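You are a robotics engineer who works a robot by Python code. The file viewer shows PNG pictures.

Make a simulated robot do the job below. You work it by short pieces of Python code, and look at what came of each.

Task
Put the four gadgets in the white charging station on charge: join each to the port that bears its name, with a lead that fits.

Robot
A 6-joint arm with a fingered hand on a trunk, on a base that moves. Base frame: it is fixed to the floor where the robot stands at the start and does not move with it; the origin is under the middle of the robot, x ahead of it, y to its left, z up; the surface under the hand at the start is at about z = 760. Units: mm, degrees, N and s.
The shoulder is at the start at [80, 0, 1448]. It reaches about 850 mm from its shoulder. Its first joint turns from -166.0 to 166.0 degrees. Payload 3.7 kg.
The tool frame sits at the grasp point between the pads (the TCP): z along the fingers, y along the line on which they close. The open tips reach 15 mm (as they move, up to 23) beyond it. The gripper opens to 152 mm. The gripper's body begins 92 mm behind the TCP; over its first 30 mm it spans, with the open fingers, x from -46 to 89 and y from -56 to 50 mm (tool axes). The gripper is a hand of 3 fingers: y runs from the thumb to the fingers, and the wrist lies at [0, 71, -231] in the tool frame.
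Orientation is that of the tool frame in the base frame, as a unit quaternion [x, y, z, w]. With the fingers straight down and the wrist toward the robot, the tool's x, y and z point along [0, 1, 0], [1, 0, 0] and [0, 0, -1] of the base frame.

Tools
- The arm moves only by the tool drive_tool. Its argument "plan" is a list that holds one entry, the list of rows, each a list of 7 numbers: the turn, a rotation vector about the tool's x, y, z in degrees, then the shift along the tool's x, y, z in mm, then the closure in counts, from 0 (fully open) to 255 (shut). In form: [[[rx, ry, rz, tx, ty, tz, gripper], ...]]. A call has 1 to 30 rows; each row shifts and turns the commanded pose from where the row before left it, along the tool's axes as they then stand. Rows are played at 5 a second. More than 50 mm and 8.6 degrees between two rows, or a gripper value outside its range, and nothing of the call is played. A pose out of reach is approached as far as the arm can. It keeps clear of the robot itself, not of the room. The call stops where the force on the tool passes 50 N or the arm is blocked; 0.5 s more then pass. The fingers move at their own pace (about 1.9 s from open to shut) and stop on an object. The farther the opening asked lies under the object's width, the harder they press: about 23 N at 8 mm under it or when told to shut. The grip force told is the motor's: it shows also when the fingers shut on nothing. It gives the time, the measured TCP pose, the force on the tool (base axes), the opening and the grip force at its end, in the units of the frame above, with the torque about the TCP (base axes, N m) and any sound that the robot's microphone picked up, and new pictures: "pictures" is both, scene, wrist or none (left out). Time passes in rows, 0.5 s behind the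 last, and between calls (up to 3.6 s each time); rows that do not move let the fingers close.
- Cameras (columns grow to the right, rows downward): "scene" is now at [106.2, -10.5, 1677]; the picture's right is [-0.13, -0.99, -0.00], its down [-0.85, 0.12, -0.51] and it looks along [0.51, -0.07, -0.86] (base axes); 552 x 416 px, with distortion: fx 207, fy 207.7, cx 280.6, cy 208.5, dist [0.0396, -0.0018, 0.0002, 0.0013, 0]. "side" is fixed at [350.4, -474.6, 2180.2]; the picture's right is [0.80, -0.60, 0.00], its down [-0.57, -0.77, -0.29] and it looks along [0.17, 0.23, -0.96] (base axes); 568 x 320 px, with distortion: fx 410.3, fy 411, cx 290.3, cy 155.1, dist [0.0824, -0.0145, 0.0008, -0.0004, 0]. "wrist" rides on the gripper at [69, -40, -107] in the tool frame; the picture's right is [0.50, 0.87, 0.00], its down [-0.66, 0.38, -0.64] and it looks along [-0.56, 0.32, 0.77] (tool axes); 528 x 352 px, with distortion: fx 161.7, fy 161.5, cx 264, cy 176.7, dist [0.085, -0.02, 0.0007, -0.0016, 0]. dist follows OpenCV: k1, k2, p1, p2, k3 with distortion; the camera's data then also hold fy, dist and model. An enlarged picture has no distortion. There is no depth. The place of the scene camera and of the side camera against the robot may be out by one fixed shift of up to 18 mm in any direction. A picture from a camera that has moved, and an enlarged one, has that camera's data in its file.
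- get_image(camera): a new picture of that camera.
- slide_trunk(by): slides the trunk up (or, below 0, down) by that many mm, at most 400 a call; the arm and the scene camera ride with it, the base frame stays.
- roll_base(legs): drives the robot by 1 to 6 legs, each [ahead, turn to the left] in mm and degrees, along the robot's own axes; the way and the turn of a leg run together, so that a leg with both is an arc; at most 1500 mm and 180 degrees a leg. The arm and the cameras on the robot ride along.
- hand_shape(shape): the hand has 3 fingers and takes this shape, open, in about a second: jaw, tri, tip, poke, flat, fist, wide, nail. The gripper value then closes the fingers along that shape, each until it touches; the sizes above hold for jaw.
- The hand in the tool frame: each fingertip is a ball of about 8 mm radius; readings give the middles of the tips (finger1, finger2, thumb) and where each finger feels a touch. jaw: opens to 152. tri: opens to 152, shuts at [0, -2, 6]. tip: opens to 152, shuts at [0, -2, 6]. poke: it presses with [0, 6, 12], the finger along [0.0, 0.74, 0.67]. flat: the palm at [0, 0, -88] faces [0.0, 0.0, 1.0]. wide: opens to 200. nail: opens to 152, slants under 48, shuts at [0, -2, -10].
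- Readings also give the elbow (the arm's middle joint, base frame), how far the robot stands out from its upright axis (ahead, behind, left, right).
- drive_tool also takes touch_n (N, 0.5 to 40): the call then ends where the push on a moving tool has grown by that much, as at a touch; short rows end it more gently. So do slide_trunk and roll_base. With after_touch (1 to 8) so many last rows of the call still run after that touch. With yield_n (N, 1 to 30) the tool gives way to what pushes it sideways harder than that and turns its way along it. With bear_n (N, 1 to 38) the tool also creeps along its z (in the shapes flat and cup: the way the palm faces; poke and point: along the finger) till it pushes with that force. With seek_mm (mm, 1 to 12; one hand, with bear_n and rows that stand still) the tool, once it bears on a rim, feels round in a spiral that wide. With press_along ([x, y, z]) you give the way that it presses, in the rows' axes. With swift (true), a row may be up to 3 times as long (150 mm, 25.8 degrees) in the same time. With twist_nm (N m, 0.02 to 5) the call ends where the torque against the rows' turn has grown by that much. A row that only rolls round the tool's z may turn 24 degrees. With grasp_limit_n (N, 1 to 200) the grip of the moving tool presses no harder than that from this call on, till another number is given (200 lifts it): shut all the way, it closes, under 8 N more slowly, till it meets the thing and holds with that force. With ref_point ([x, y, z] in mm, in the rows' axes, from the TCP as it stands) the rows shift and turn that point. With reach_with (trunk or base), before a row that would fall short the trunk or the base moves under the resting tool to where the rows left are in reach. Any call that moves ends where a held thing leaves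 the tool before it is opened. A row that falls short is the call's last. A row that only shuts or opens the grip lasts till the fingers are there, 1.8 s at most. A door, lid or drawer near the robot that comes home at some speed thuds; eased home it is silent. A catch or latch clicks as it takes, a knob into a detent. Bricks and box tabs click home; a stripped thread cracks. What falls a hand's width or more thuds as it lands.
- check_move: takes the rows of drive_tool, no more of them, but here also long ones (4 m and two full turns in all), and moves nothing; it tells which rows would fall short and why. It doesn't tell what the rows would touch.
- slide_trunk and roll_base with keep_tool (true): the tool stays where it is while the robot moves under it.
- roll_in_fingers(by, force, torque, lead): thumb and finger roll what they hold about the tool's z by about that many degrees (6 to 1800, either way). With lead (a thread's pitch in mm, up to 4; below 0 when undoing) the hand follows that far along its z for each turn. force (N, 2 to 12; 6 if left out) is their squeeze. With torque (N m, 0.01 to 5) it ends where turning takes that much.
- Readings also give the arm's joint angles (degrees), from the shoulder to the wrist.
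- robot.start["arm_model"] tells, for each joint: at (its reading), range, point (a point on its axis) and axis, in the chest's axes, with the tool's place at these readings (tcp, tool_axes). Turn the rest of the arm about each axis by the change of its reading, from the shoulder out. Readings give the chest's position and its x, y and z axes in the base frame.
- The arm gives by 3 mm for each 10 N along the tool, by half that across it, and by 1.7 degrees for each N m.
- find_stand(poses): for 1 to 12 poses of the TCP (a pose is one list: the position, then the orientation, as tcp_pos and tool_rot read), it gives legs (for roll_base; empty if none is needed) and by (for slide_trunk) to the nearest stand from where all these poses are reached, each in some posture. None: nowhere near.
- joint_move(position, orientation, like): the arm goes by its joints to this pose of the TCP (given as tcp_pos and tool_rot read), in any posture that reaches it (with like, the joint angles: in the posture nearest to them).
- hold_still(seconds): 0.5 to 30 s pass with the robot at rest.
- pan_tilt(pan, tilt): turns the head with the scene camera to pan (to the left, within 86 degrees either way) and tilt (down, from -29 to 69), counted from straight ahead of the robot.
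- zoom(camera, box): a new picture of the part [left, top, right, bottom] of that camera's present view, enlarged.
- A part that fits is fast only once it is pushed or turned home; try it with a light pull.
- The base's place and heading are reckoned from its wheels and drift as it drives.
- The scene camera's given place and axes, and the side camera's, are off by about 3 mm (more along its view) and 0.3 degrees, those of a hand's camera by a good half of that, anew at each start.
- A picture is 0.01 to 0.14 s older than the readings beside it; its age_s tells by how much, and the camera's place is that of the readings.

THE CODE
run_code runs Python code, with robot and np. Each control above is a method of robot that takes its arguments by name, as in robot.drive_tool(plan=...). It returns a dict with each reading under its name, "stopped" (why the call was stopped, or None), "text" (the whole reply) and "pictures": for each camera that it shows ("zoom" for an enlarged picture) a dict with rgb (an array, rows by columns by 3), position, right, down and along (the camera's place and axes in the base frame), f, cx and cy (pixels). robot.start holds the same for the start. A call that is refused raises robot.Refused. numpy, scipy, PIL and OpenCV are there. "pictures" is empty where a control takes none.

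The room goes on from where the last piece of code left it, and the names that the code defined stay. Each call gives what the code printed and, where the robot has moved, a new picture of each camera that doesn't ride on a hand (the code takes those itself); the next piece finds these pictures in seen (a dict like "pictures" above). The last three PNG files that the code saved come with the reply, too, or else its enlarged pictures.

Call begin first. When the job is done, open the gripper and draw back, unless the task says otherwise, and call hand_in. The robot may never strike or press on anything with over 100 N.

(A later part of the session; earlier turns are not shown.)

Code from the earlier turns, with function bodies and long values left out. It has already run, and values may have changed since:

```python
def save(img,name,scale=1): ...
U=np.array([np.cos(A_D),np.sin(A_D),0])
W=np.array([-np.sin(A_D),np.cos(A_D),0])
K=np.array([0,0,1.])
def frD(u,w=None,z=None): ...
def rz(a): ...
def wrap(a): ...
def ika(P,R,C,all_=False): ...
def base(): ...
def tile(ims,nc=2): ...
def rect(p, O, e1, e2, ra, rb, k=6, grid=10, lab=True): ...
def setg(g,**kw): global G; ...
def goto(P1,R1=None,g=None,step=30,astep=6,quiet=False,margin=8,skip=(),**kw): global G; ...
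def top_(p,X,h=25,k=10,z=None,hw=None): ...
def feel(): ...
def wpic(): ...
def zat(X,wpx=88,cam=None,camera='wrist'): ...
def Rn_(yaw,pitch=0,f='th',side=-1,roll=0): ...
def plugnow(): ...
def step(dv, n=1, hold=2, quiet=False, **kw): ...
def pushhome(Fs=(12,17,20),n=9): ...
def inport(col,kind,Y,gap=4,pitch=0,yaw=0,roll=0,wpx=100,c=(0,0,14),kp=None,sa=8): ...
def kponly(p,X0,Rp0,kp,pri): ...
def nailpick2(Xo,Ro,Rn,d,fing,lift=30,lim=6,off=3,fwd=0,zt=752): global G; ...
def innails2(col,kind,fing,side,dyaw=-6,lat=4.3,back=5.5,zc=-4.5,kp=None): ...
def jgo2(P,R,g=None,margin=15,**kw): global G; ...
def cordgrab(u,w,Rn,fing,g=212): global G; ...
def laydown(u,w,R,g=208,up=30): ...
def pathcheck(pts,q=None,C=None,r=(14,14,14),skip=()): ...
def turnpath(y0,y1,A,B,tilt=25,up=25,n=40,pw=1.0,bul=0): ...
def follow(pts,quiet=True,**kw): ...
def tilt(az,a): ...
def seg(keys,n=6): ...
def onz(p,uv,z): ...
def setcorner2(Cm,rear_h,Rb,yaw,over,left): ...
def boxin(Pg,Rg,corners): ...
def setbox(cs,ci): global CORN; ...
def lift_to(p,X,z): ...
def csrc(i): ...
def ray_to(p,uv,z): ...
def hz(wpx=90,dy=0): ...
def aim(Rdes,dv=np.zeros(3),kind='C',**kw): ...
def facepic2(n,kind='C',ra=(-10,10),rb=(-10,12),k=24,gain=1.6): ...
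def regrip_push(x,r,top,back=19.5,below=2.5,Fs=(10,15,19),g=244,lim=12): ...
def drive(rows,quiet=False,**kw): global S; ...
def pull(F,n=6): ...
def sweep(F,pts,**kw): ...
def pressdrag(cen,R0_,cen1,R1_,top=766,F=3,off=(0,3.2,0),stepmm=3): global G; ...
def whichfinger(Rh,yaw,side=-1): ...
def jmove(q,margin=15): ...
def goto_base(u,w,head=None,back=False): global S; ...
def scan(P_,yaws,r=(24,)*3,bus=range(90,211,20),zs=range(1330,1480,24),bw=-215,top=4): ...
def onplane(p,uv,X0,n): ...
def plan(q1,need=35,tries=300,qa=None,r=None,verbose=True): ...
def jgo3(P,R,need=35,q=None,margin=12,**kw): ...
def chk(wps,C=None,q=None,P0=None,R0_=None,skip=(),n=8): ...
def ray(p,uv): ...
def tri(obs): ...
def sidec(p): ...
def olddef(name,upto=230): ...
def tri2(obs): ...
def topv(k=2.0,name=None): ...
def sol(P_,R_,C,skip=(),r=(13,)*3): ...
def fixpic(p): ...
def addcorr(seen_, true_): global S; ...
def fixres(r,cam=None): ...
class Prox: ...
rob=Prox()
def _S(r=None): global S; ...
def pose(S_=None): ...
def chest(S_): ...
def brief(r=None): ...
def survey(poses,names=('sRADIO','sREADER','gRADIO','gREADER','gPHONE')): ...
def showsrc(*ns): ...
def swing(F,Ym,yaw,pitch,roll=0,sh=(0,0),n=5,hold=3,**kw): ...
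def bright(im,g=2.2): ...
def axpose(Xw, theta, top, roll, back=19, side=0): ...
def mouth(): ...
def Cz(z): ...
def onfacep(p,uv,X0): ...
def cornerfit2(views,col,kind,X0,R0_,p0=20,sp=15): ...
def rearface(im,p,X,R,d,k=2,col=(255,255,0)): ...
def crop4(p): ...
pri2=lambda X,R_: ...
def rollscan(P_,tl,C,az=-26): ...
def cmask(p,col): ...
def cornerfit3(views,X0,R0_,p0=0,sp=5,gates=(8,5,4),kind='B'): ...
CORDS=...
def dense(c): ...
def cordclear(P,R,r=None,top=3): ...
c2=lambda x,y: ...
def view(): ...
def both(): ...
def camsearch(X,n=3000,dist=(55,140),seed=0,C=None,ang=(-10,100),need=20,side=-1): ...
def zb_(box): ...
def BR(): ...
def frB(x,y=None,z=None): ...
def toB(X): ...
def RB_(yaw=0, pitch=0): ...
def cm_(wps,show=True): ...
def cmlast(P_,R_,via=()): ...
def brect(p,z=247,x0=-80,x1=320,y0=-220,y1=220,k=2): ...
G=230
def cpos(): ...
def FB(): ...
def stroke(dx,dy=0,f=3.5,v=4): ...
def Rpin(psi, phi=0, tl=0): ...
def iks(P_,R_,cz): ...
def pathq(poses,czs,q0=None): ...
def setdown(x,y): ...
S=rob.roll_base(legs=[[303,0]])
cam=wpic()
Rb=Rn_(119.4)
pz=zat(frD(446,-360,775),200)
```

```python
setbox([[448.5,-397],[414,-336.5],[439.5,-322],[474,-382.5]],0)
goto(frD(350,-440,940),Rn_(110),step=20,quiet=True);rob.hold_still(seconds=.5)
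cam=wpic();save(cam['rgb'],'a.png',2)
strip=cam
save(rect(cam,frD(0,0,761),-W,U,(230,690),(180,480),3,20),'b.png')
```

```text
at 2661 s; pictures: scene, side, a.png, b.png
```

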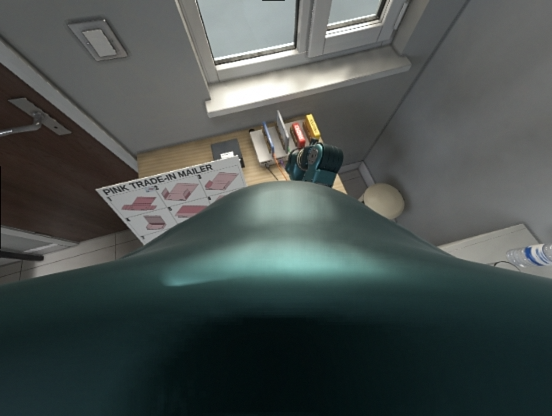

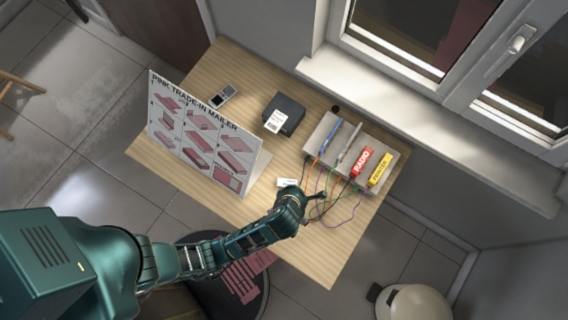

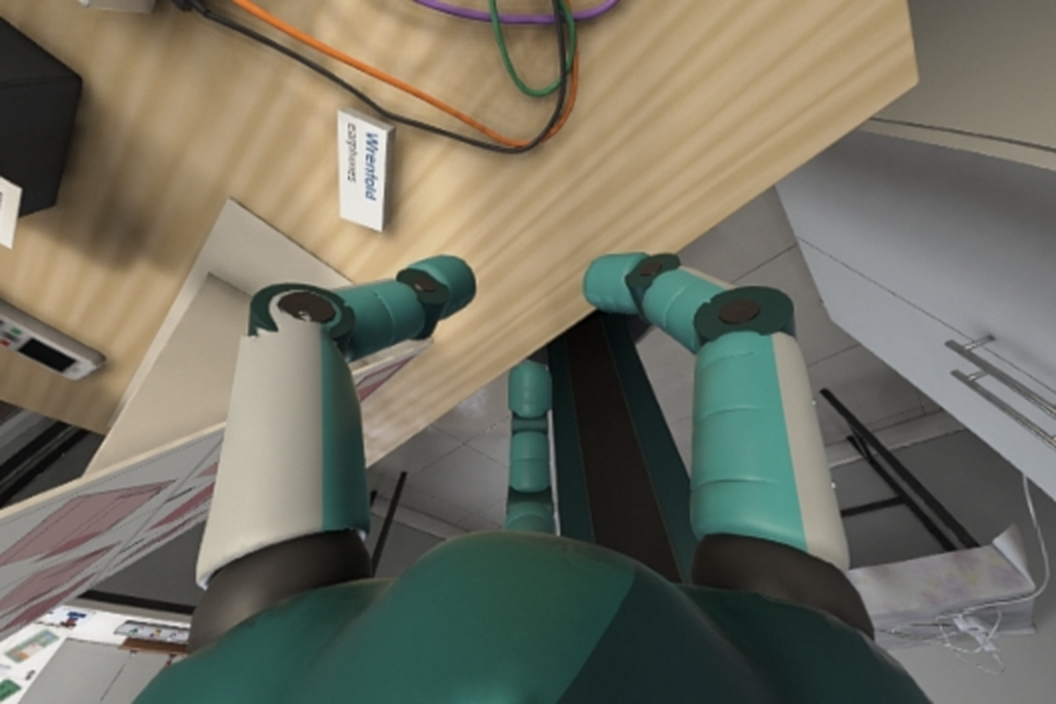

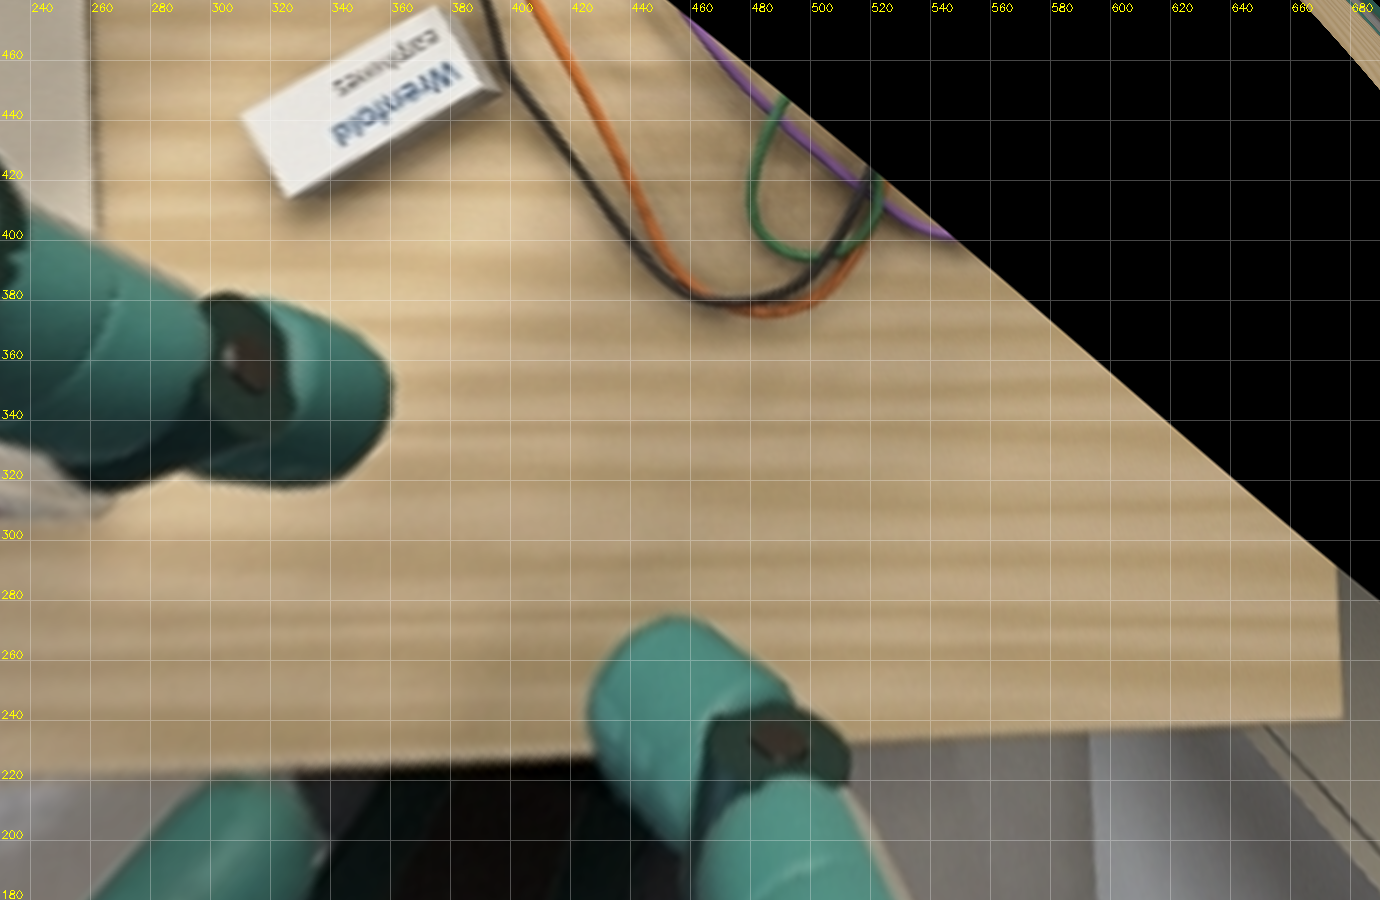

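```python
addcorr([[223,-260],[241,-677]],[[220,-255],[220,-672]])
goto(frD(330,-440,940),Rn_(110),step=20,quiet=True)
S=rob.roll_base(legs=[[-440,0]]);print(S['stopped'],S.get('heard'));base();brief()
EX,EY=BR()[1][:,0],BR()[1][:,1]
def qof(P_,R_,cz,q0):
    ss=[(a,m) for a,m in ika(P_,R_,(frB(0,0,cz),BR()[1]),True) if abs(a[0])<110 and a[3]>0]
    if not ss: return None,-99
    return min(ss,key=lambda s:np.abs(wrap(s[0]-q0)).sum())
def Rfl(phi,yaw,psi=45): return rz(yaw)@Rpin(psi,phi)
q=np.array([-22,27,0,36,-20,-104,160.])
for phi,yaw,x,y,z in ((5,0,296,0,249),(15,0,300,0,290),(30,5,310,0,350),(45,10,330,0,400),(60,15,370,0,440),(75,20,410,0,470),(90,20,450,0,500),(105,20,500,0,520),(120,20,550,0,540),(135,15,590,-40,560),(150,15,620,-80,580),(165,15,640,-110,600),(180,15,660,-130,620)):
    o=[]
    for dy in (-15,0,15,30):
        a,m=qof(frB(x,y,z),Rfl(phi,yaw+dy),775,q);o.append((yaw+dy,None if a is None else a.round().astype(int)[[0,1,3,4,5,6]].tolist()))
        if dy==0 and a is not None: qn=a
    q=qn;print(phi,o)
```

```text
rot -2.47 shift [-12.   5.   0.] res [0.2 0.2]
None None
base D [-466. -123.] head D -17.1 chest [-464. -125. 1372.] out [521.0, 268.0, 304.0, 304.0]
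t2664  | D [ -85.9 -308.6  940.1] F [ 0.2 -0.5  0.5] T [ 0.02 -0.02  0.  ] grip 50.4 0.0 q [  21.    6.    0.  122.   34. -102.  137.] 
5 [(-15, None), (0, [-24, 29, 31, -18, -103, 163]), (15, [-31, 21, 46, -24, -107, 154]), (30, [-39, 13, 58, -29, -108, 146])]
15 [(-15, [-17, 22, 60, -18, -118, 168]), (0, [-24, 18, 67, -23, -118, 159]), (15, [-32, 12, 74, -28, -117, 150]), (30, [-39, 6, 83, -32, -115, 142])]
30 [(-10, [-21, 16, 89, -29, -128, 162]), (5, [-28, 12, 96, -33, -125, 152]), (20, [-35, 7, 102, -35, -122, 143]), (35, [-41, 1, 110, -37, -119, 135])]
45 [(-5, [-25, 15, 107, -40, -129, 155]), (10, [-31, 11, 114, -41, -125, 146]), (25, [-36, 5, 121, -40, -122, 137]), (40, [-41, -1, 129, -38, -117, 128])]
60 [(0, [-28, 18, 116, -47, -123, 151]), (15, [-31, 13, 124, -44, -120, 141]), (30, [-34, 7, 133, -39, -116, 132]), (45, [-34, 1, 141, -31, -112, 123])]
75 [(5, [-29, 18, 123, -49, -114, 150]), (20, [-30, 13, 132, -41, -111, 141]), (35, [-29, 7, 141, -31, -108, 131]), (50, [-24, 2, 148, -17, -106, 121])]
90 [(5, [-29, 20, 126, -51, -104, 154]), (20, [-28, 14, 136, -39, -101, 145]), (35, [-23, 9, 144, -24, -99, 135]), (50, [-14, 5, 150, -4, -99, 125])]
105 [(5, [-27, 20, 124, -52, -90, 163]), (20, [-24, 15, 134, -36, -86, 152]), (35, [-17, 10, 142, -16, -84, 141]), (50, [-5, 7, 146, 9, -85, 129])]
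120 [(5, [-26, 21, 119, -56, -75, 174]), (20, [-20, 14, 130, -36, -69, 162]), (35, [-11, 10, 137, -10, -66, 147]), (50, [1, 8, 139, 19, -68, 132])]
135 [(0, [-20, 21, 113, -65, -61, -169]), (15, [-14, 14, 124, -42, -52, 176]), (30, [-4, 10, 131, -9, -47, 156]), (45, [9, 9, 132, 27, -50, 133])]
150 [(0, [-13, 19, 109, -76, -47, -149]), (15, [-6, 13, 119, -47, -33, -167]), (30, [5, 10, 124, 1, -27, 157]), (45, [17, 11, 122, 49, -35, 123])]
165 [(0, [-8, 20, 102, -98, -40, -118]), (15, [0, 14, 112, -78, -21, -126]), (30, [10, 11, 115, 11, -8, 158]), (45, [20, 13, 113, -99, 24, -78])]
180 [(0, [-5, 23, 91, -123, -44, -84]), (15, [2, 17, 101, -125, -26, -70]), (30, [11, 14, 105, 15, 11, 163]), (45, [20, 16, 103, -50, 20, -119])]
at 2664 s; pictures: scene, side
```

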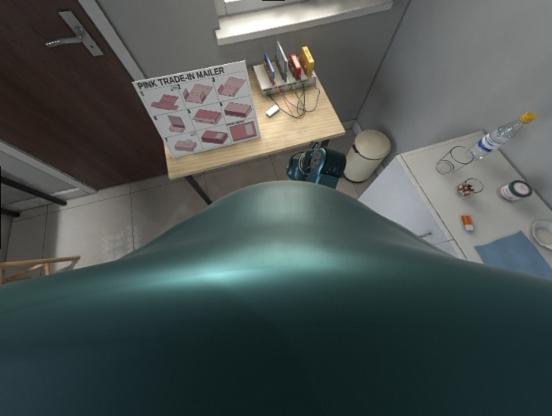

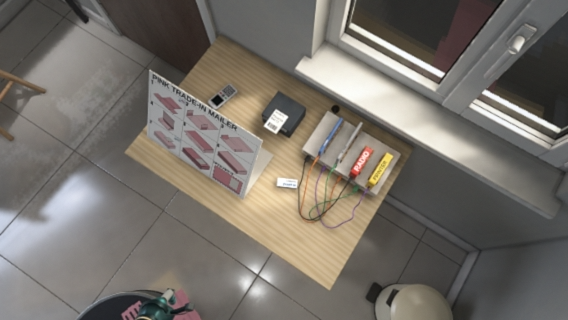

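```python
S=rob.hand_shape(shape='jaw');G=0;SHAPE='jaw'
setg(255);drive([[0,0,0,0,0,0,G]]*3,True);a=hz(200)['rgb'];print(S['fingertips'],S['grip_width'])
setg(190);drive([[0,0,0,0,0,0,G]]*3,True);b=hz(200)['rgb'];print(S['fingertips'],S['grip_width'])
save(tile([a,b]),'a.png',1.5)
q=np.array([-35,20,0,45,-26,-105,150.])
for cz in (760,770,780,790):
    print(cz,[(lambda t:(t[0].round().astype(int)[[0,1,3,4,5,6]].tolist(),round(t[1])) if t[0] is not None else None)(qof(frB(x,y,249),Rpin(ps,tl),cz,q)) for x,y,ps,tl in ((325,125,70,5),(310,75,58,5),(296,25,47,5))])
```

```text
[[5.3, 2.2, 7.4], [-5.1, 3.7, 7.5], [-0.6, -5.7, 5.2]] 0.0
[[24.3, 14.2, 6.3], [-23.6, 15.0, 6.3], [-0.2, -28.2, 6.3]] 37.8
760 [None, None, ([-28, 28, 37, -17, -108, 164], 7)]
770 [None, None, ([-28, 31, 28, -17, -103, 165], 7)]
780 [None, None, None]
790 [None, None, None]
at 2673 s; pictures: scene, side, a.png
```

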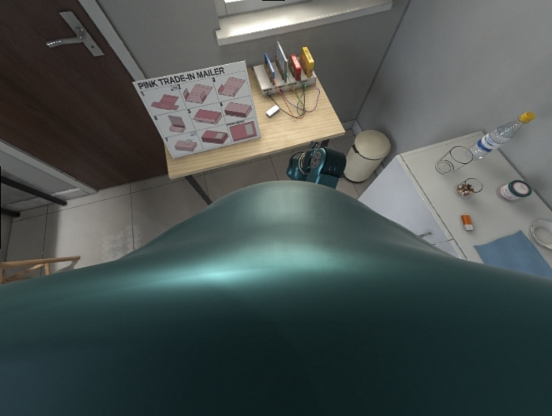

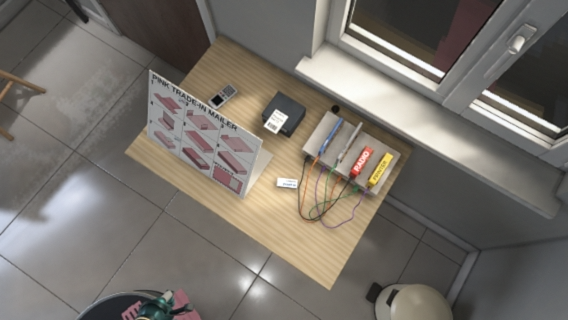

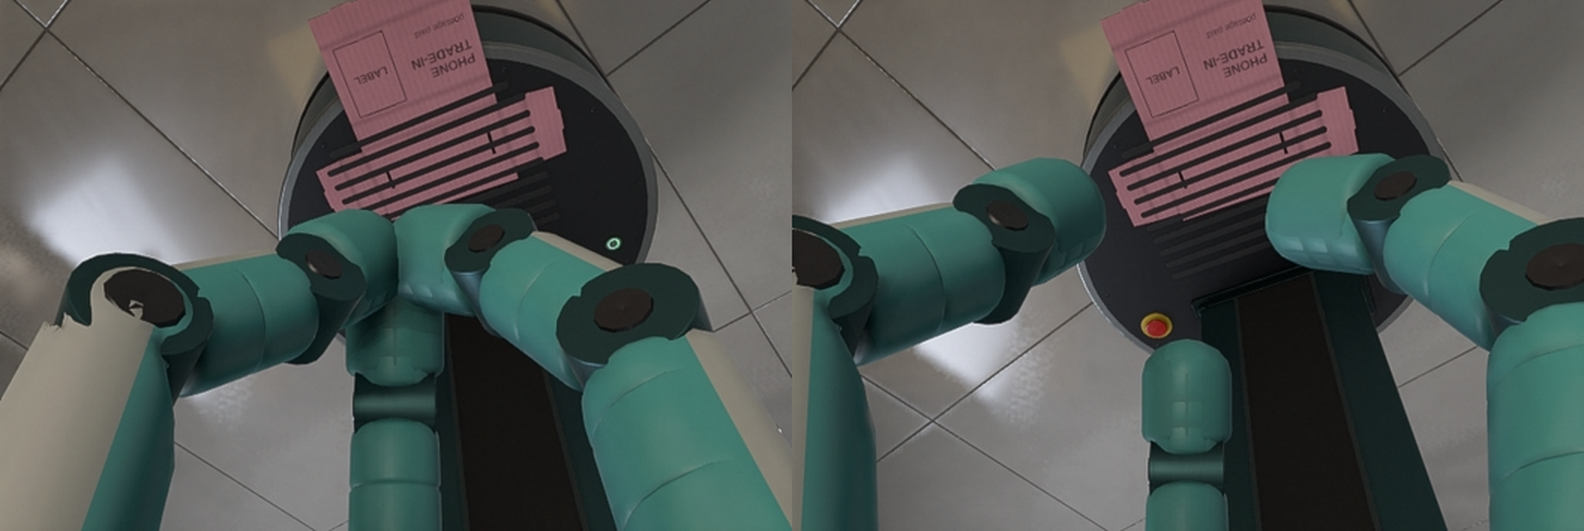

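```python
def fm(a,m): return None if a is None else (a.round().astype(int)[[0,1,3,4,5,6]].tolist(),round(m))
q=np.array([-35,20,0,45,-26,-105,150.])
for cz in (760,775,790):
    print('chest',cz)
    for x,y in ((282,125),(293,75),(296,30)):
        for tl in (5,12,20):
            print('  ',x,y,tl,[(ps,fm(*qof(frB(x,y,252),Rpin(ps,tl),cz,q))) for ps in ((75,90,100) if y>100 else (60,75,85) if y>50 else (48,60,70))])
```

```text
chest 760
   282 125 5 [(75, None), (90, ([-61, 28, 35, -26, -106, 156], 9)), (100, ([-66, 22, 44, -30, -108, 150], 7))]
   282 125 12 [(75, ([-55, 33, 27, -23, -103, 169], 3)), (90, ([-62, 27, 36, -30, -105, 161], 10)), (100, ([-67, 22, 42, -34, -106, 156], 9))]
   282 125 20 [(75, ([-56, 29, 37, -27, -106, 172], 0)), (90, ([-63, 26, 37, -34, -104, 167], 5)), (100, ([-68, 23, 39, -38, -104, 163], 9))]
   293 75 5 [(60, ([-40, 32, 29, -18, -106, 165], 7)), (75, ([-48, 25, 42, -24, -109, 156], 6)), (85, ([-53, 20, 49, -28, -110, 151], 5))]
   293 75 12 [(60, ([-41, 26, 43, -21, -109, 166], 6)), (75, ([-49, 22, 48, -28, -109, 160], 6)), (85, ([-54, 18, 52, -32, -109, 155], 6))]
   293 75 20 [(60, ([-43, 22, 54, -25, -111, 169], 3)), (75, ([-51, 19, 54, -32, -109, 164], 6)), (85, ([-56, 17, 54, -36, -108, 160], 7))]
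   296 30 5 [(48, ([-29, 28, 38, -17, -109, 163], 6)), (60, ([-35, 23, 45, -22, -111, 157], 4)), (70, ([-41, 19, 52, -26, -112, 152], 3))]
   296 30 12 [(48, ([-30, 23, 51, -20, -112, 165], 3)), (60, ([-36, 19, 55, -25, -112, 160], 3)), (70, ([-42, 16, 58, -29, -111, 155], 4))]
   296 30 20 [(48, ([-31, 18, 63, -23, -113, 167], 2)), (60, ([-37, 16, 63, -28, -111, 162], 4)), (70, ([-43, 14, 64, -33, -110, 159], 5))]
chest 775
   282 125 5 [(75, None), (90, None), (100, ([-66, 25, 35, -29, -102, 153], 13))]
   282 125 12 [(75, None), (90, ([-62, 33, 19, -29, -96, 166], 6)), (100, ([-67, 26, 32, -33, -100, 160], 12))]
   282 125 20 [(75, ([-56, 34, 23, -26, -98, 176], -4)), (90, ([-63, 32, 22, -33, -96, 172], 0)), (100, ([-68, 28, 25, -37, -97, 168], 4))]
   293 75 5 [(60, None), (75, ([-48, 28, 31, -23, -103, 159], 12)), (85, ([-53, 22, 41, -28, -105, 154], 10))]
   293 75 12 [(60, ([-41, 29, 34, -20, -104, 169], 3)), (75, ([-49, 24, 40, -27, -104, 162], 10)), (85, ([-54, 20, 45, -31, -105, 158], 10))]
   293 75 20 [(60, ([-43, 24, 47, -24, -106, 171], 1)), (75, ([-51, 21, 47, -31, -105, 167], 5)), (85, ([-56, 19, 47, -35, -104, 163], 9))]
   296 30 5 [(48, ([-29, 33, 24, -16, -101, 166], 6)), (60, ([-35, 26, 37, -22, -105, 160], 10)), (70, ([-41, 21, 44, -26, -107, 155], 8))]
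   296 30 12 [(48, ([-30, 25, 45, -19, -107, 166], 6)), (60, ([-36, 21, 48, -24, -107, 162], 8)), (70, ([-42, 18, 52, -29, -107, 158], 8))]
   296 30 20 [(48, ([-31, 19, 58, -22, -109, 168], 4)), (60, ([-37, 17, 58, -28, -108, 165], 7)), (70, ([-43, 15, 58, -32, -107, 161], 8))]
chest 790
   282 125 5 [(75, None), (90, None), (100, None)]
   282 125 12 [(75, None), (90, None), (100, None)]
   282 125 20 [(75, None), (90, None), (100, None)]
   293 75 5 [(60, None), (75, None), (85, ([-53, 26, 30, -27, -99, 157], 15))]
   293 75 12 [(60, None), (75, ([-49, 29, 28, -26, -97, 166], 6)), (85, ([-54, 24, 35, -30, -99, 161], 11))]
   293 75 20 [(60, ([-43, 26, 39, -24, -101, 174], -2)), (75, ([-51, 24, 38, -30, -100, 170], 2)), (85, ([-56, 22, 38, -35, -99, 167], 5))]
   296 30 5 [(48, None), (60, ([-35, 33, 19, -21, -95, 164], 8)), (70, ([-41, 24, 35, -25, -101, 157], 14))]
   296 30 12 [(48, ([-30, 28, 35, -19, -102, 168], 4)), (60, ([-36, 24, 40, -24, -102, 164], 8)), (70, ([-42, 20, 44, -28, -103, 160], 12))]
   296 30 20 [(48, ([-31, 21, 52, -22, -105, 170], 2)), (60, ([-37, 19, 52, -27, -104, 167], 5)), (70, ([-43, 17, 52, -32, -103, 164], 8))]
at 2673 s; pictures: none, as the robot has not moved
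```

```python
qA,_=qof(frB(282,130,252),Rpin(100,5),775,q);print(qA.round())
jmove(qA,margin=80)
print(toB(pose()[0]));base()
S=rob.slide_trunk(by=-400);base()
S=rob.slide_trunk(by=float(835-S['chest position'][2]));base();brief();print(toB(pose()[0]))
e0=wpic();save(e0['rgb'],'a.png',2)
save(brect(e0,x0=20,x1=380,y0=-200,y1=180,k=2.5),'b.png')
```

```text
[ -66.   27.    0.   31.  -29. -101.  154.]
clearance (179.1, 'desk', 'cam')
t2679  | D [-159.   -82.4  849.1] F [0.6 0.5 0. ] T [-0.01  0.07  0.  ] grip 37.8 0.1 q [ -66.   27.    0.   31.  -29. -101.  155.] 
[281.08 129.24 849.1 ]
base D [-466. -123.] head D -17.1 chest [-466. -124. 1373.] out [358.0, 268.0, 412.0, 304.0]
base D [-466. -123.] head D -17.1 chest [-467. -123.  972.] out [358.0, 268.0, 411.0, 304.0]
base D [-466. -123.] head D -17.1 chest [-467. -124.  836.] out [358.0, 268.0, 411.0, 304.0]
t2686  | D [-159.9  -82.3  311.4] F [0.5 0.8 0.3] T [-0.02 -0.   -0.02] grip 37.8 0.2 q [ -66.   27.    0.   30.  -29. -101.  155.] 
[280.15 129.04 311.4 ]
at 2686 s; pictures: scene, side, a.png, b.png
```

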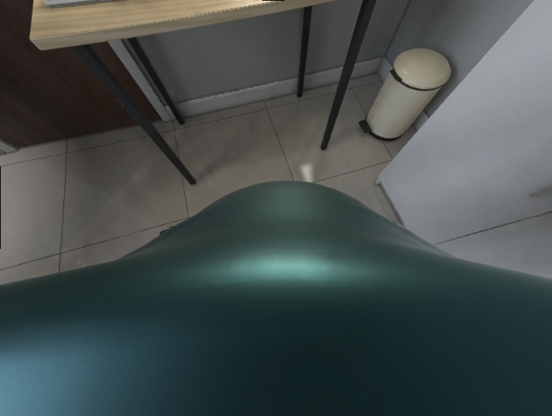

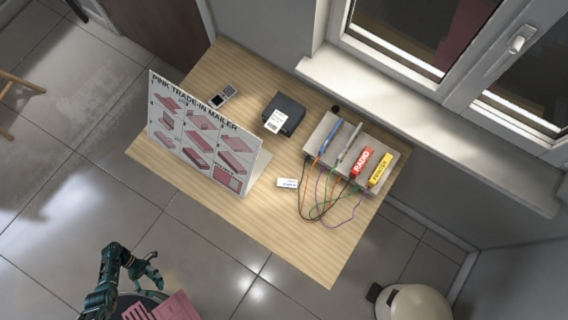

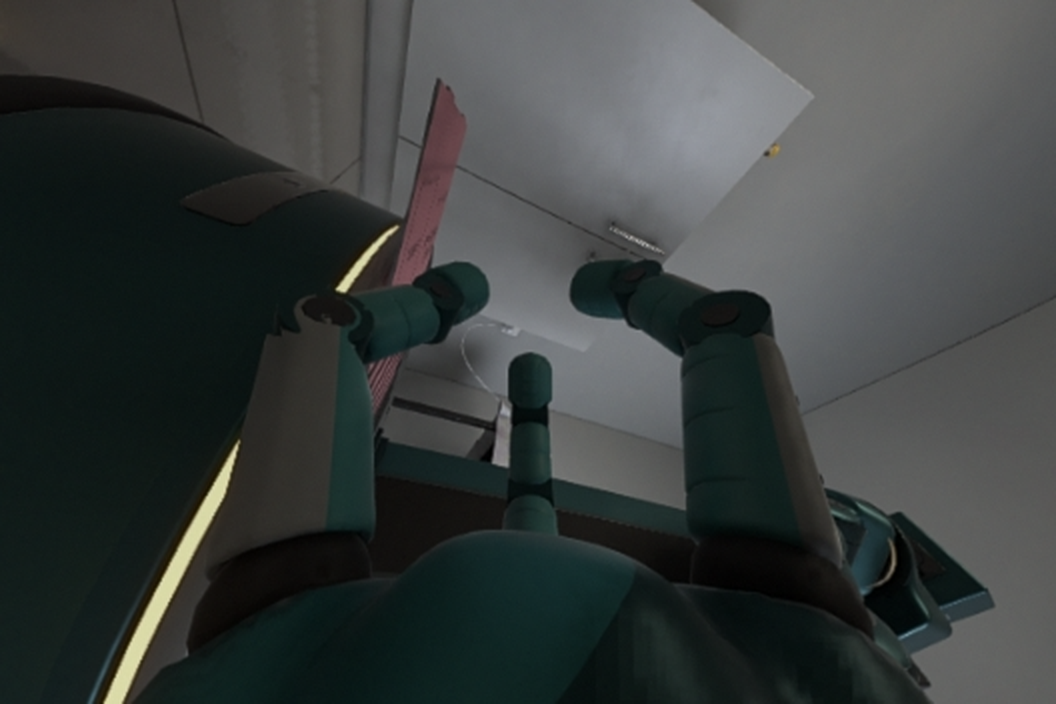

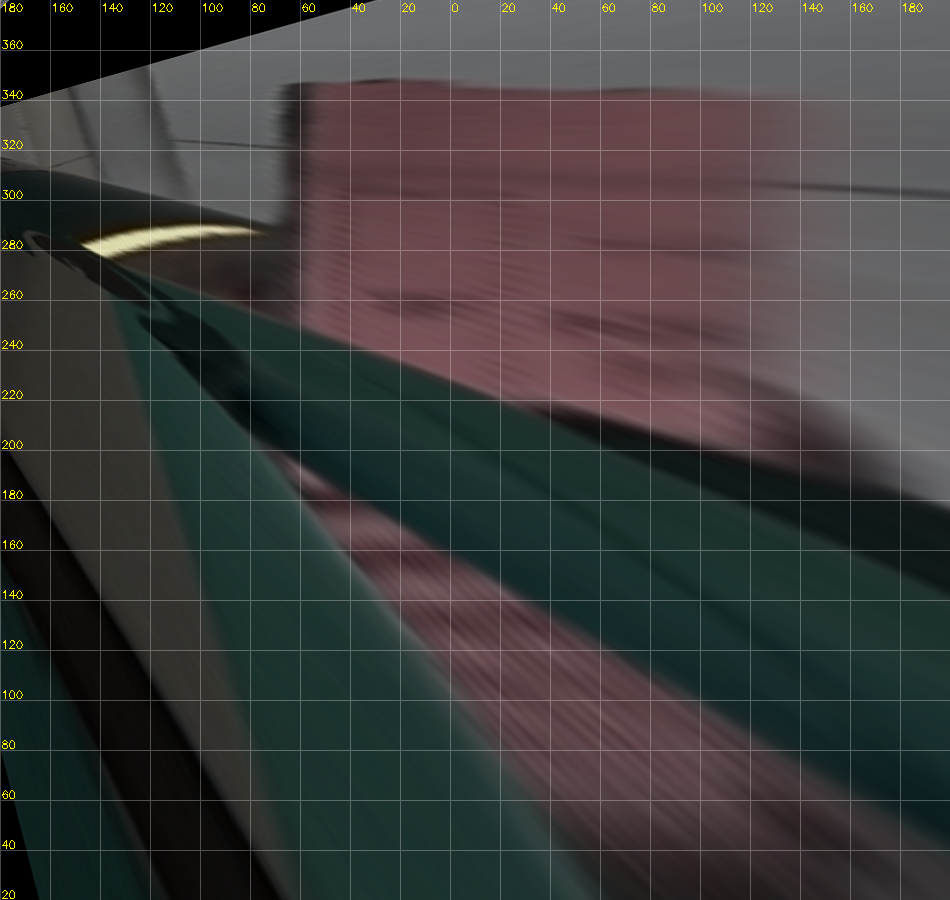

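```python
S=rob.slide_trunk(by=-58,touch_n=4);base();brief();print(toB(pose()[0]))
wps=[(frB(288,100,254),Rpin(90,5)),(frB(294,75,254),Rpin(78,5)),(frB(297,52,254),Rpin(68,5)),(frB(297,30,254),Rpin(60,5))]
chk(wps);r=cm_(wps)
goto(*wps[0],step=8,astep=3,margin=-99,touch_n=2.5);print(toB(pose()[0]))
e1=wpic();save(bright(e1['rgb'],1.3),'a.png',2)
for uv in ((439/2,79/2),):
    pass
```

```text
base D [-466. -123.] head D -17.1 chest [-466. -122.  778.] out [359.0, 268.0, 411.0, 304.0]
t2690  | D [-159.   -82.5  255.3] F [-0.1 -0.2  0.5] T [-0.01  0.01 -0.03] grip 37.8 0.1 q [ -66.   27.    0.   30.  -29. -100.  155.] 
[281.07 129.14 255.3 ]
[-161. -112.  254.] [ -58   25    0   35  -27 -103  155] m 12 jump 3 (447.9, 'desk', 'arm')
[-163. -138.  254.] [ -49   27    0   33  -25 -103  158] m 12 jump 1 (419.4, 'desk', 'arm')
[-166. -161.  254.] [ -42   27    0   33  -23 -104  159] m 11 jump 1 (400.9, 'desk', 'arm')
[-173. -182.  254.] [ -35   27    0   35  -22 -105  160] m 10 jump 1 (391.8, 'desk', 'arm')
every row is in reach
fingertips at the last pose, as now bent (base frame): [[-66.0, -258.0, 268.0], [-109.0, -238.0, 264.0], [-84.0, -248.0, 224.0]]
t2692  | D [-161.1 -111.8  252.1] F [-0.3 -0.3 -0.6] T [-0.01 -0.02  0.  ] grip 37.8 0.1 q [ -58.   26.    0.   34.  -27. -102.  156.] 
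[287.67 100.54 252.1 ]
at 2692 s; pictures: scene, side, a.png
```

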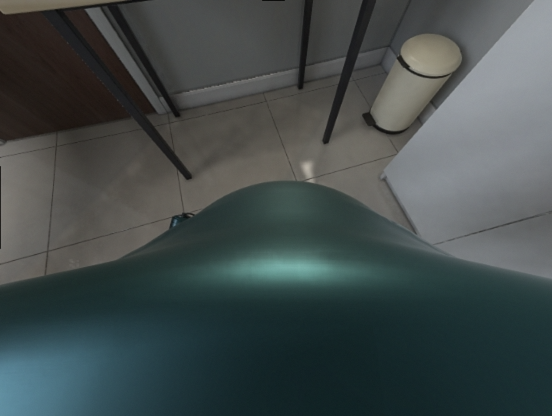

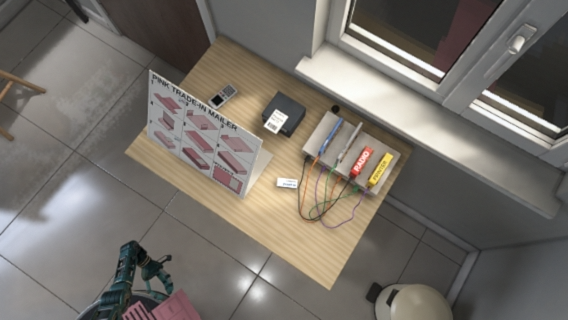

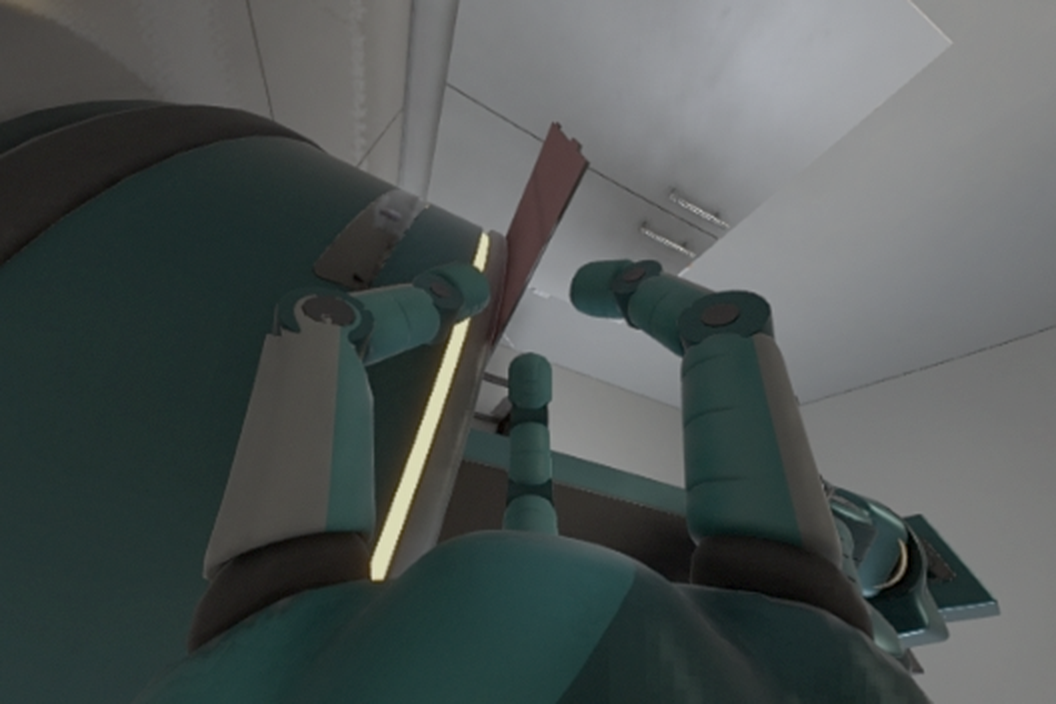

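```python
X,r=tri2([(e0,(439/2,79/2)),(e1,(589/2,163/2))]);print('corner',toB(X).round(1),r)
for w_ in wps[1:]:
    goto(*w_,step=6,astep=2.5,margin=-99,touch_n=2.5,quiet=True)
    if S['stopped']: break
step([0,0,0],1,2);print(toB(pose()[0]),S.get('touch'))
e2=wpic();save(bright(e2['rgb'],1.3),'a.png',2)
a=sidec(rob.zoom(camera='side',box=[90,240,232,320])['pictures']['zoom']);save(a['rgb'],'b.png',1.5)
```

```text
corner [345.6  71.2 248.8] [0.4, 0.4]
t2696  | D [-171.5 -181.9  253.2] F [-1.   0.4  0.2] T [-0.02 -0.02  0.02] grip 37.8 0.0 q [ -35.   27.    0.   36.  -22. -105.  160.] mean F [ 0.3 -0.2  0.2]
[298.34  30.45 253.2 ] None
at 2697 s; pictures: scene, side, a.png, b.png
```

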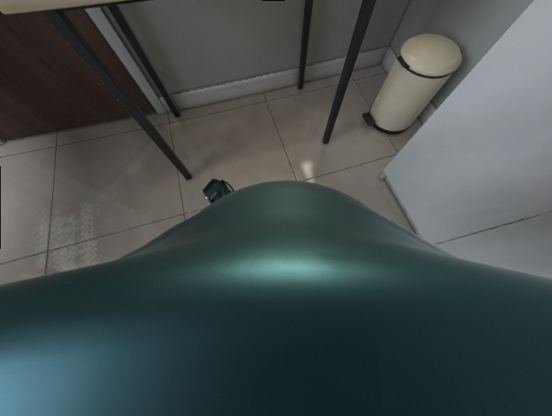

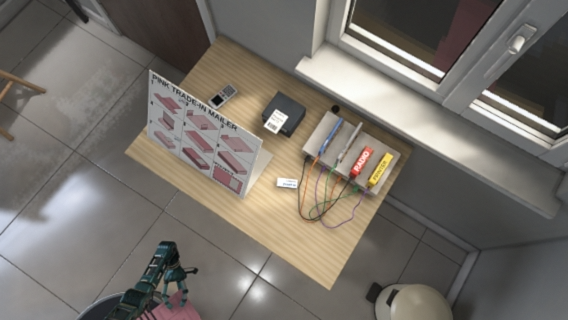

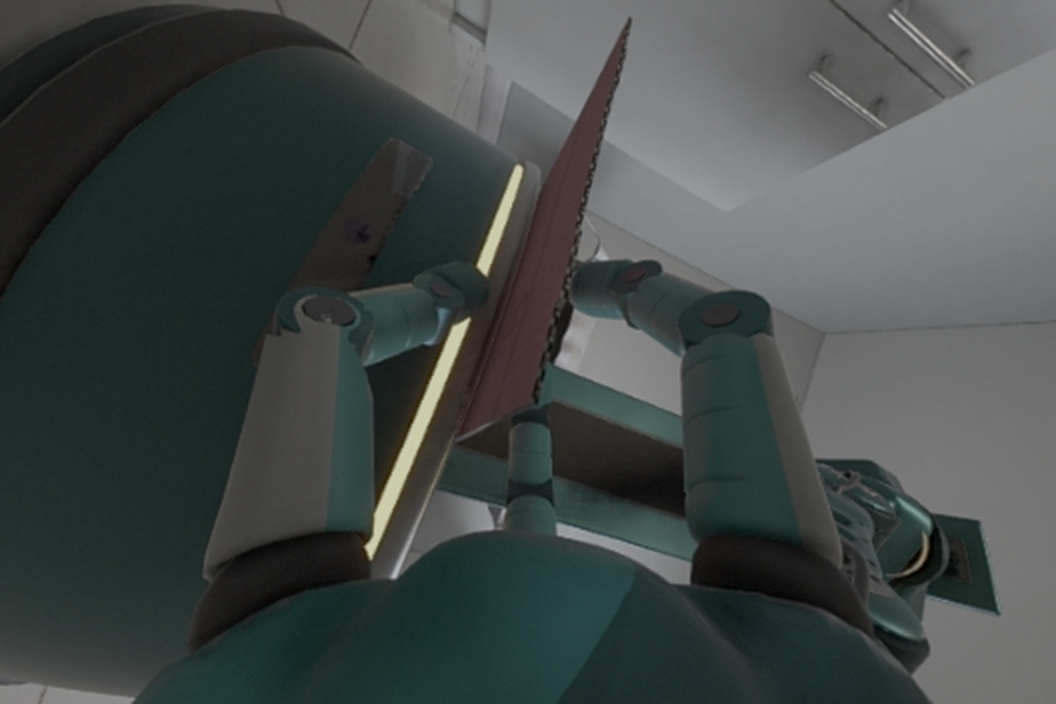

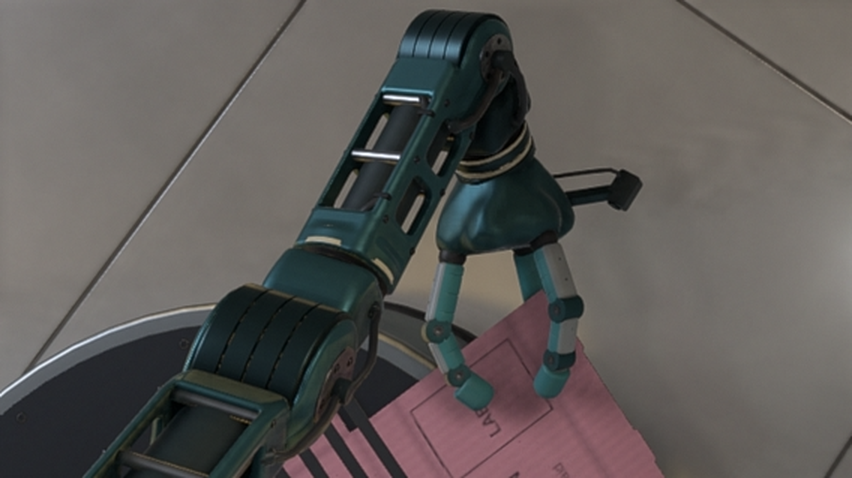

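```python
G=255;drive([[0,0,0,0,0,0,G]]*8,grasp_limit_n=6);feel()
drive([[0,0,0,0,0,0,G]]*5,grasp_limit_n=18);feel()
Pm0,Rm0=pose();Pm0B=toB(Pm0);Rm0B=BR()[1].T@Rm0;print(Pm0B)
e3=wpic()
S=rob.slide_trunk(by=25);brief();feel()
e4=wpic();save(bright(tile([e3['rgb'],e4['rgb']],1),1.3),'a.png',2)
a=sidec(rob.zoom(camera='side',box=[90,240,232,320])['pictures']['zoom']);save(a['rgb'],'b.png',1.5)
```

```text
t2699  | D [-171.5 -181.9  253.2] F [-0.1 -0.2 -0.2] T [ 0.01  0.01 -0.01] grip 2.8 5.8 q [ -35.   27.    0.   36.  -22. -105.  160.] mean F [-0.   0.1  0.1]
tips [[6.9, 2.6, 4.9], [-6.5, 3.3, 6.6], [0.7, -10.8, 6.1]] touch [None, [-4.1, -0.1, 6.0], [0.2, -5.2, 6.4]]
  tipsD [[-170.7, -190.2, 256.1], [-181.1, -181.6, 255.7], [-174.6, -186.8, 242.2]]  touchD [None, [-178.7, -183.0, 252.5], [-175.6, -186.5, 247.7]]
t2700  | D [-171.6 -181.9  253.2] F [ 0.3 -0.1 -0.2] T [ 0.05  0.04 -0.04] grip 1.8 18.5 q [ -35.   27.    0.   36.  -22. -105.  160.] mean F [ 0.2  0.  -0.2]
tips [[5.4, 3.0, 5.1], [-5.3, 3.8, 6.8], [0.1, -9.8, 5.8]] touch [None, [-4.2, 0.7, 5.2], [-0.1, -3.5, 4.8]]
  tipsD [[-172.0, -189.2, 256.4], [-180.5, -182.5, 256.2], [-174.9, -186.1, 243.2]]  touchD [None, [-178.3, -182.3, 253.3], [-174.9, -185.1, 249.5]]
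[298.24  30.46 253.2 ]
t2701  | D [-170.6 -182.4  279.5] F [ 0.2 -0.2  0.2] T [-0.01 -0.04  0.03] grip 1.6 18.1 q [ -35.   27.    0.   36.  -22. -105.  160.] 
tips [[5.4, 3.0, 5.1], [-5.8, 2.5, 6.2], [0.1, -9.8, 5.8]] touch [[2.5, 0.3, 5.4], None, [0.5, -4.4, 5.7]]
  tipsD [[-170.9, -189.8, 282.7], [-179.3, -182.3, 281.2], [-173.9, -186.7, 269.5]]  touchD [[-172.9, -187.9, 279.7], None, [-174.0, -186.8, 274.9]]
at 2701 s; pictures: scene, side, a.png, b.png
```

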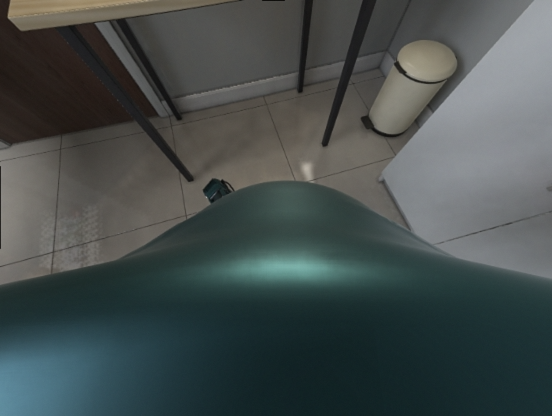

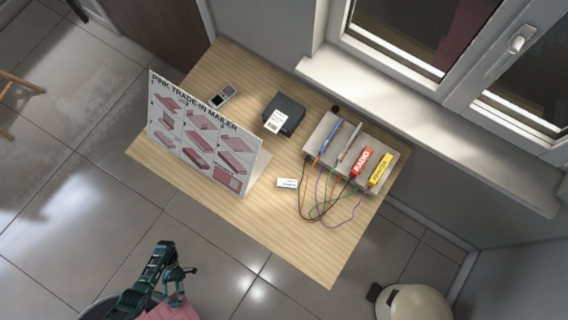

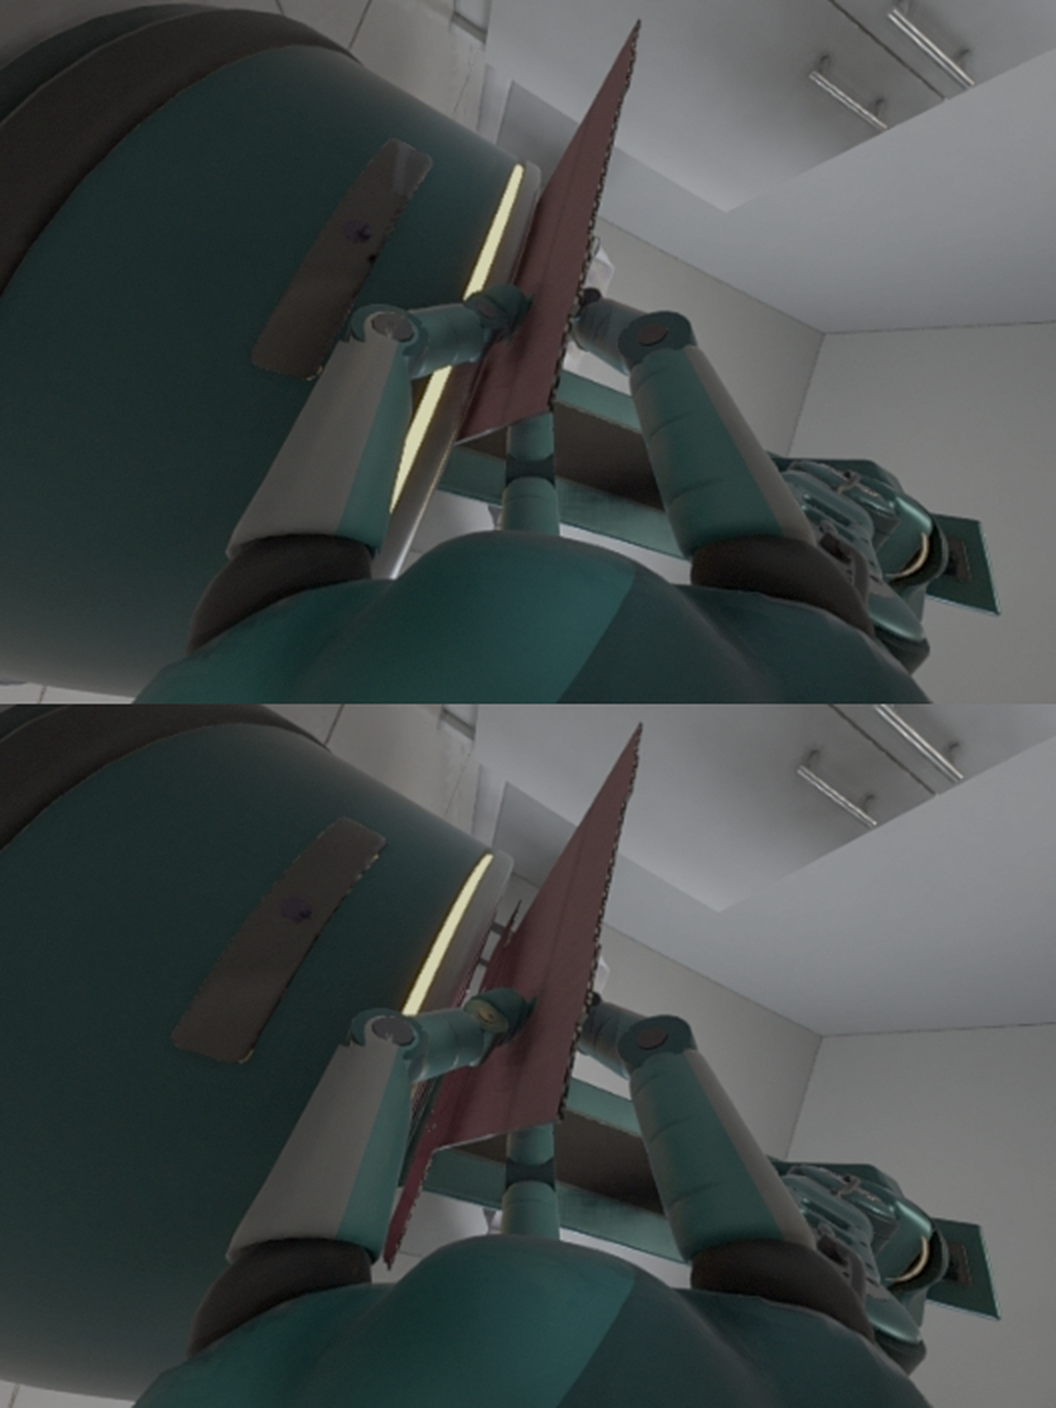

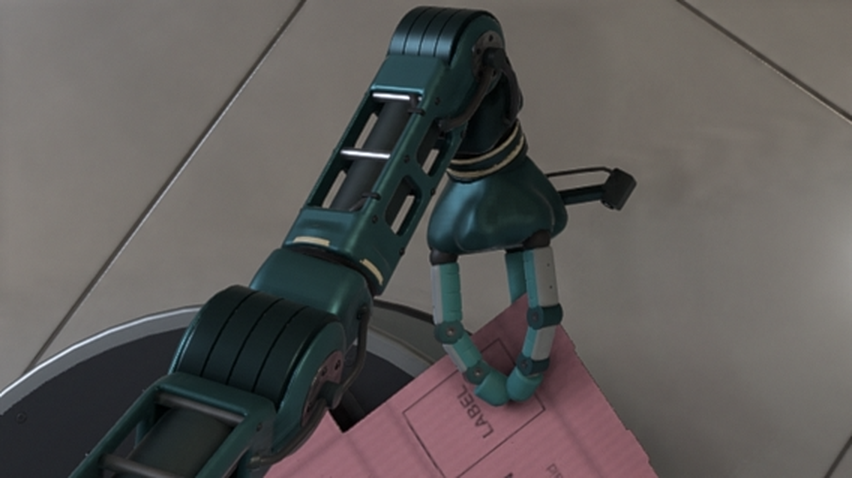

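```python
from scipy.optimize import minimize
def Rfl(phi,yaw,psi=60): return rz(yaw)@Rpin(psi,phi)
q=np.array(S['joint angles'],float);v=np.array([0,298,30,253-778.]);PATH=[]
def marg(a):
    return np.array([a[3]-15,a[5]+115,55-a[5],172-a[6],164-abs(a[4]),a[1]+20,135-a[3]])
for phi in range(15,100,10):
    def cost(u):
        a,m=qof(frB(u[1],u[2],1000+u[3]),Rfl(phi,u[0]),1000,q)
        if a is None: return 1e3+np.linalg.norm(u-v)
        a=a.copy();a[6]=a[6]%360
        return np.sum(np.maximum(14-marg(a),0)**2)+np.sum(((u-v)/[5,25,25,20])**2)+((u[1]-(300+phi*.6))/40)**2+((u[2]+phi*.3-30)/60)**2
    r=minimize(cost,v+[3,0,0,5],method='Nelder-Mead',options=dict(initial_simplex=v+np.vstack([np.zeros(4),np.diag([8,20,-20,20])]),maxfev=600));v=r.x
    q,m=qof(frB(v[1],v[2],1000+v[3]),Rfl(phi,v[0]),1000,q);PATH.append((phi,*v));print(phi,v.round(),fm(q,m),'z',round(253+228*np.sin(np.radians(phi))),'chest',round(253+228*np.sin(np.radians(phi))-v[3]))
```

```text
15 [   4.  321.    8. -536.] ([-34, 21, 47, -29, -101, 158], 14) z 312 chest 848
25 [   7.  325.   -3. -532.] ([-35, 13, 63, -34, -101, 158], 14) z 349 chest 881
35 [  10.  328.  -13. -520.] ([-36, 6, 78, -39, -100, 158], 14) z 384 chest 904
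45 [  13.  336.  -25. -505.] ([-36, 0, 90, -43, -96, 158], 14) z 414 chest 920
55 [  16.  346.  -37. -487.] ([-36, -5, 101, -47, -90, 158], 14) z 440 chest 927
65 [  18.  374.  -41. -461.] ([-33, -6, 107, -49, -84, 158], 14) z 460 chest 920
75 [  19.  402.  -44. -428.] ([-31, -6, 114, -51, -79, 158], 14) z 473 chest 901
85 [  20.  425.  -47. -390.] ([-28, -6, 120, -51, -74, 158], 14) z 480 chest 870
95 [  23.  466.  -62. -372.] ([-21, -6, 121, -47, -60, 159], 13) z 480 chest 852
at 2701 s; pictures: none, as the robot has not moved
```

```python
PA_=np.array([(5,0,298,30,-525)]+PATH)
def onpath(phi): return [float(np.interp(phi,PA_[:,0],PA_[:,k])) for k in (1,2,3,4)]
def lift_phi(phi,cz=None):
    global S
    yaw,x,y,zr=onpath(phi)
    cz=cz or 256+228*np.sin(np.radians(phi))-zr
    d=cz-S['chest position'][2]
    if abs(d)>3: S=rob.slide_trunk(by=float(d))
    goto(frB(x,y,S['chest position'][2]+zr),Rfl(phi,yaw),step=8,astep=2.5,margin=-99,quiet=True)
    print(phi,toB(pose()[0]).round(),np.round(S['joint angles']),S['grip_width'],S['stopped'],[k for k in S if 'reach' in k])
for phi in (10,15,20,27,35,45): lift_phi(phi)
e5=wpic();save(bright(e5['rgb'],1.3),'a.png',2)
a=sidec(rob.zoom(camera='side',box=[90,240,232,320])['pictures']['zoom']);save(a['rgb'],'b.png',1.5)
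```

```text
10 [310.  16. 297.] [ -34.   24.    0.   40.  -26. -103.  159.] 1.8 None []
15 [320.   7. 316.] [ -34.   21.    0.   48.  -29. -102.  158.] 1.8 None []
20 [323.   4. 335.] [ -34.   17.    0.   56.  -32. -102.  158.] 1.8 None []
27 [324.  -6. 359.] [ -35.   12.    0.   67.  -35. -101.  158.] 1.8 None []
35 [328. -14. 388.] [ -36.    7.    0.   77.  -39. -100.  158.] 1.8 None []
45 [336. -25. 418.] [-36.   0.   0.  90. -43. -96. 158.] 1.8 None []
at 2713 s; pictures: scene, side, a.png, b.png
```

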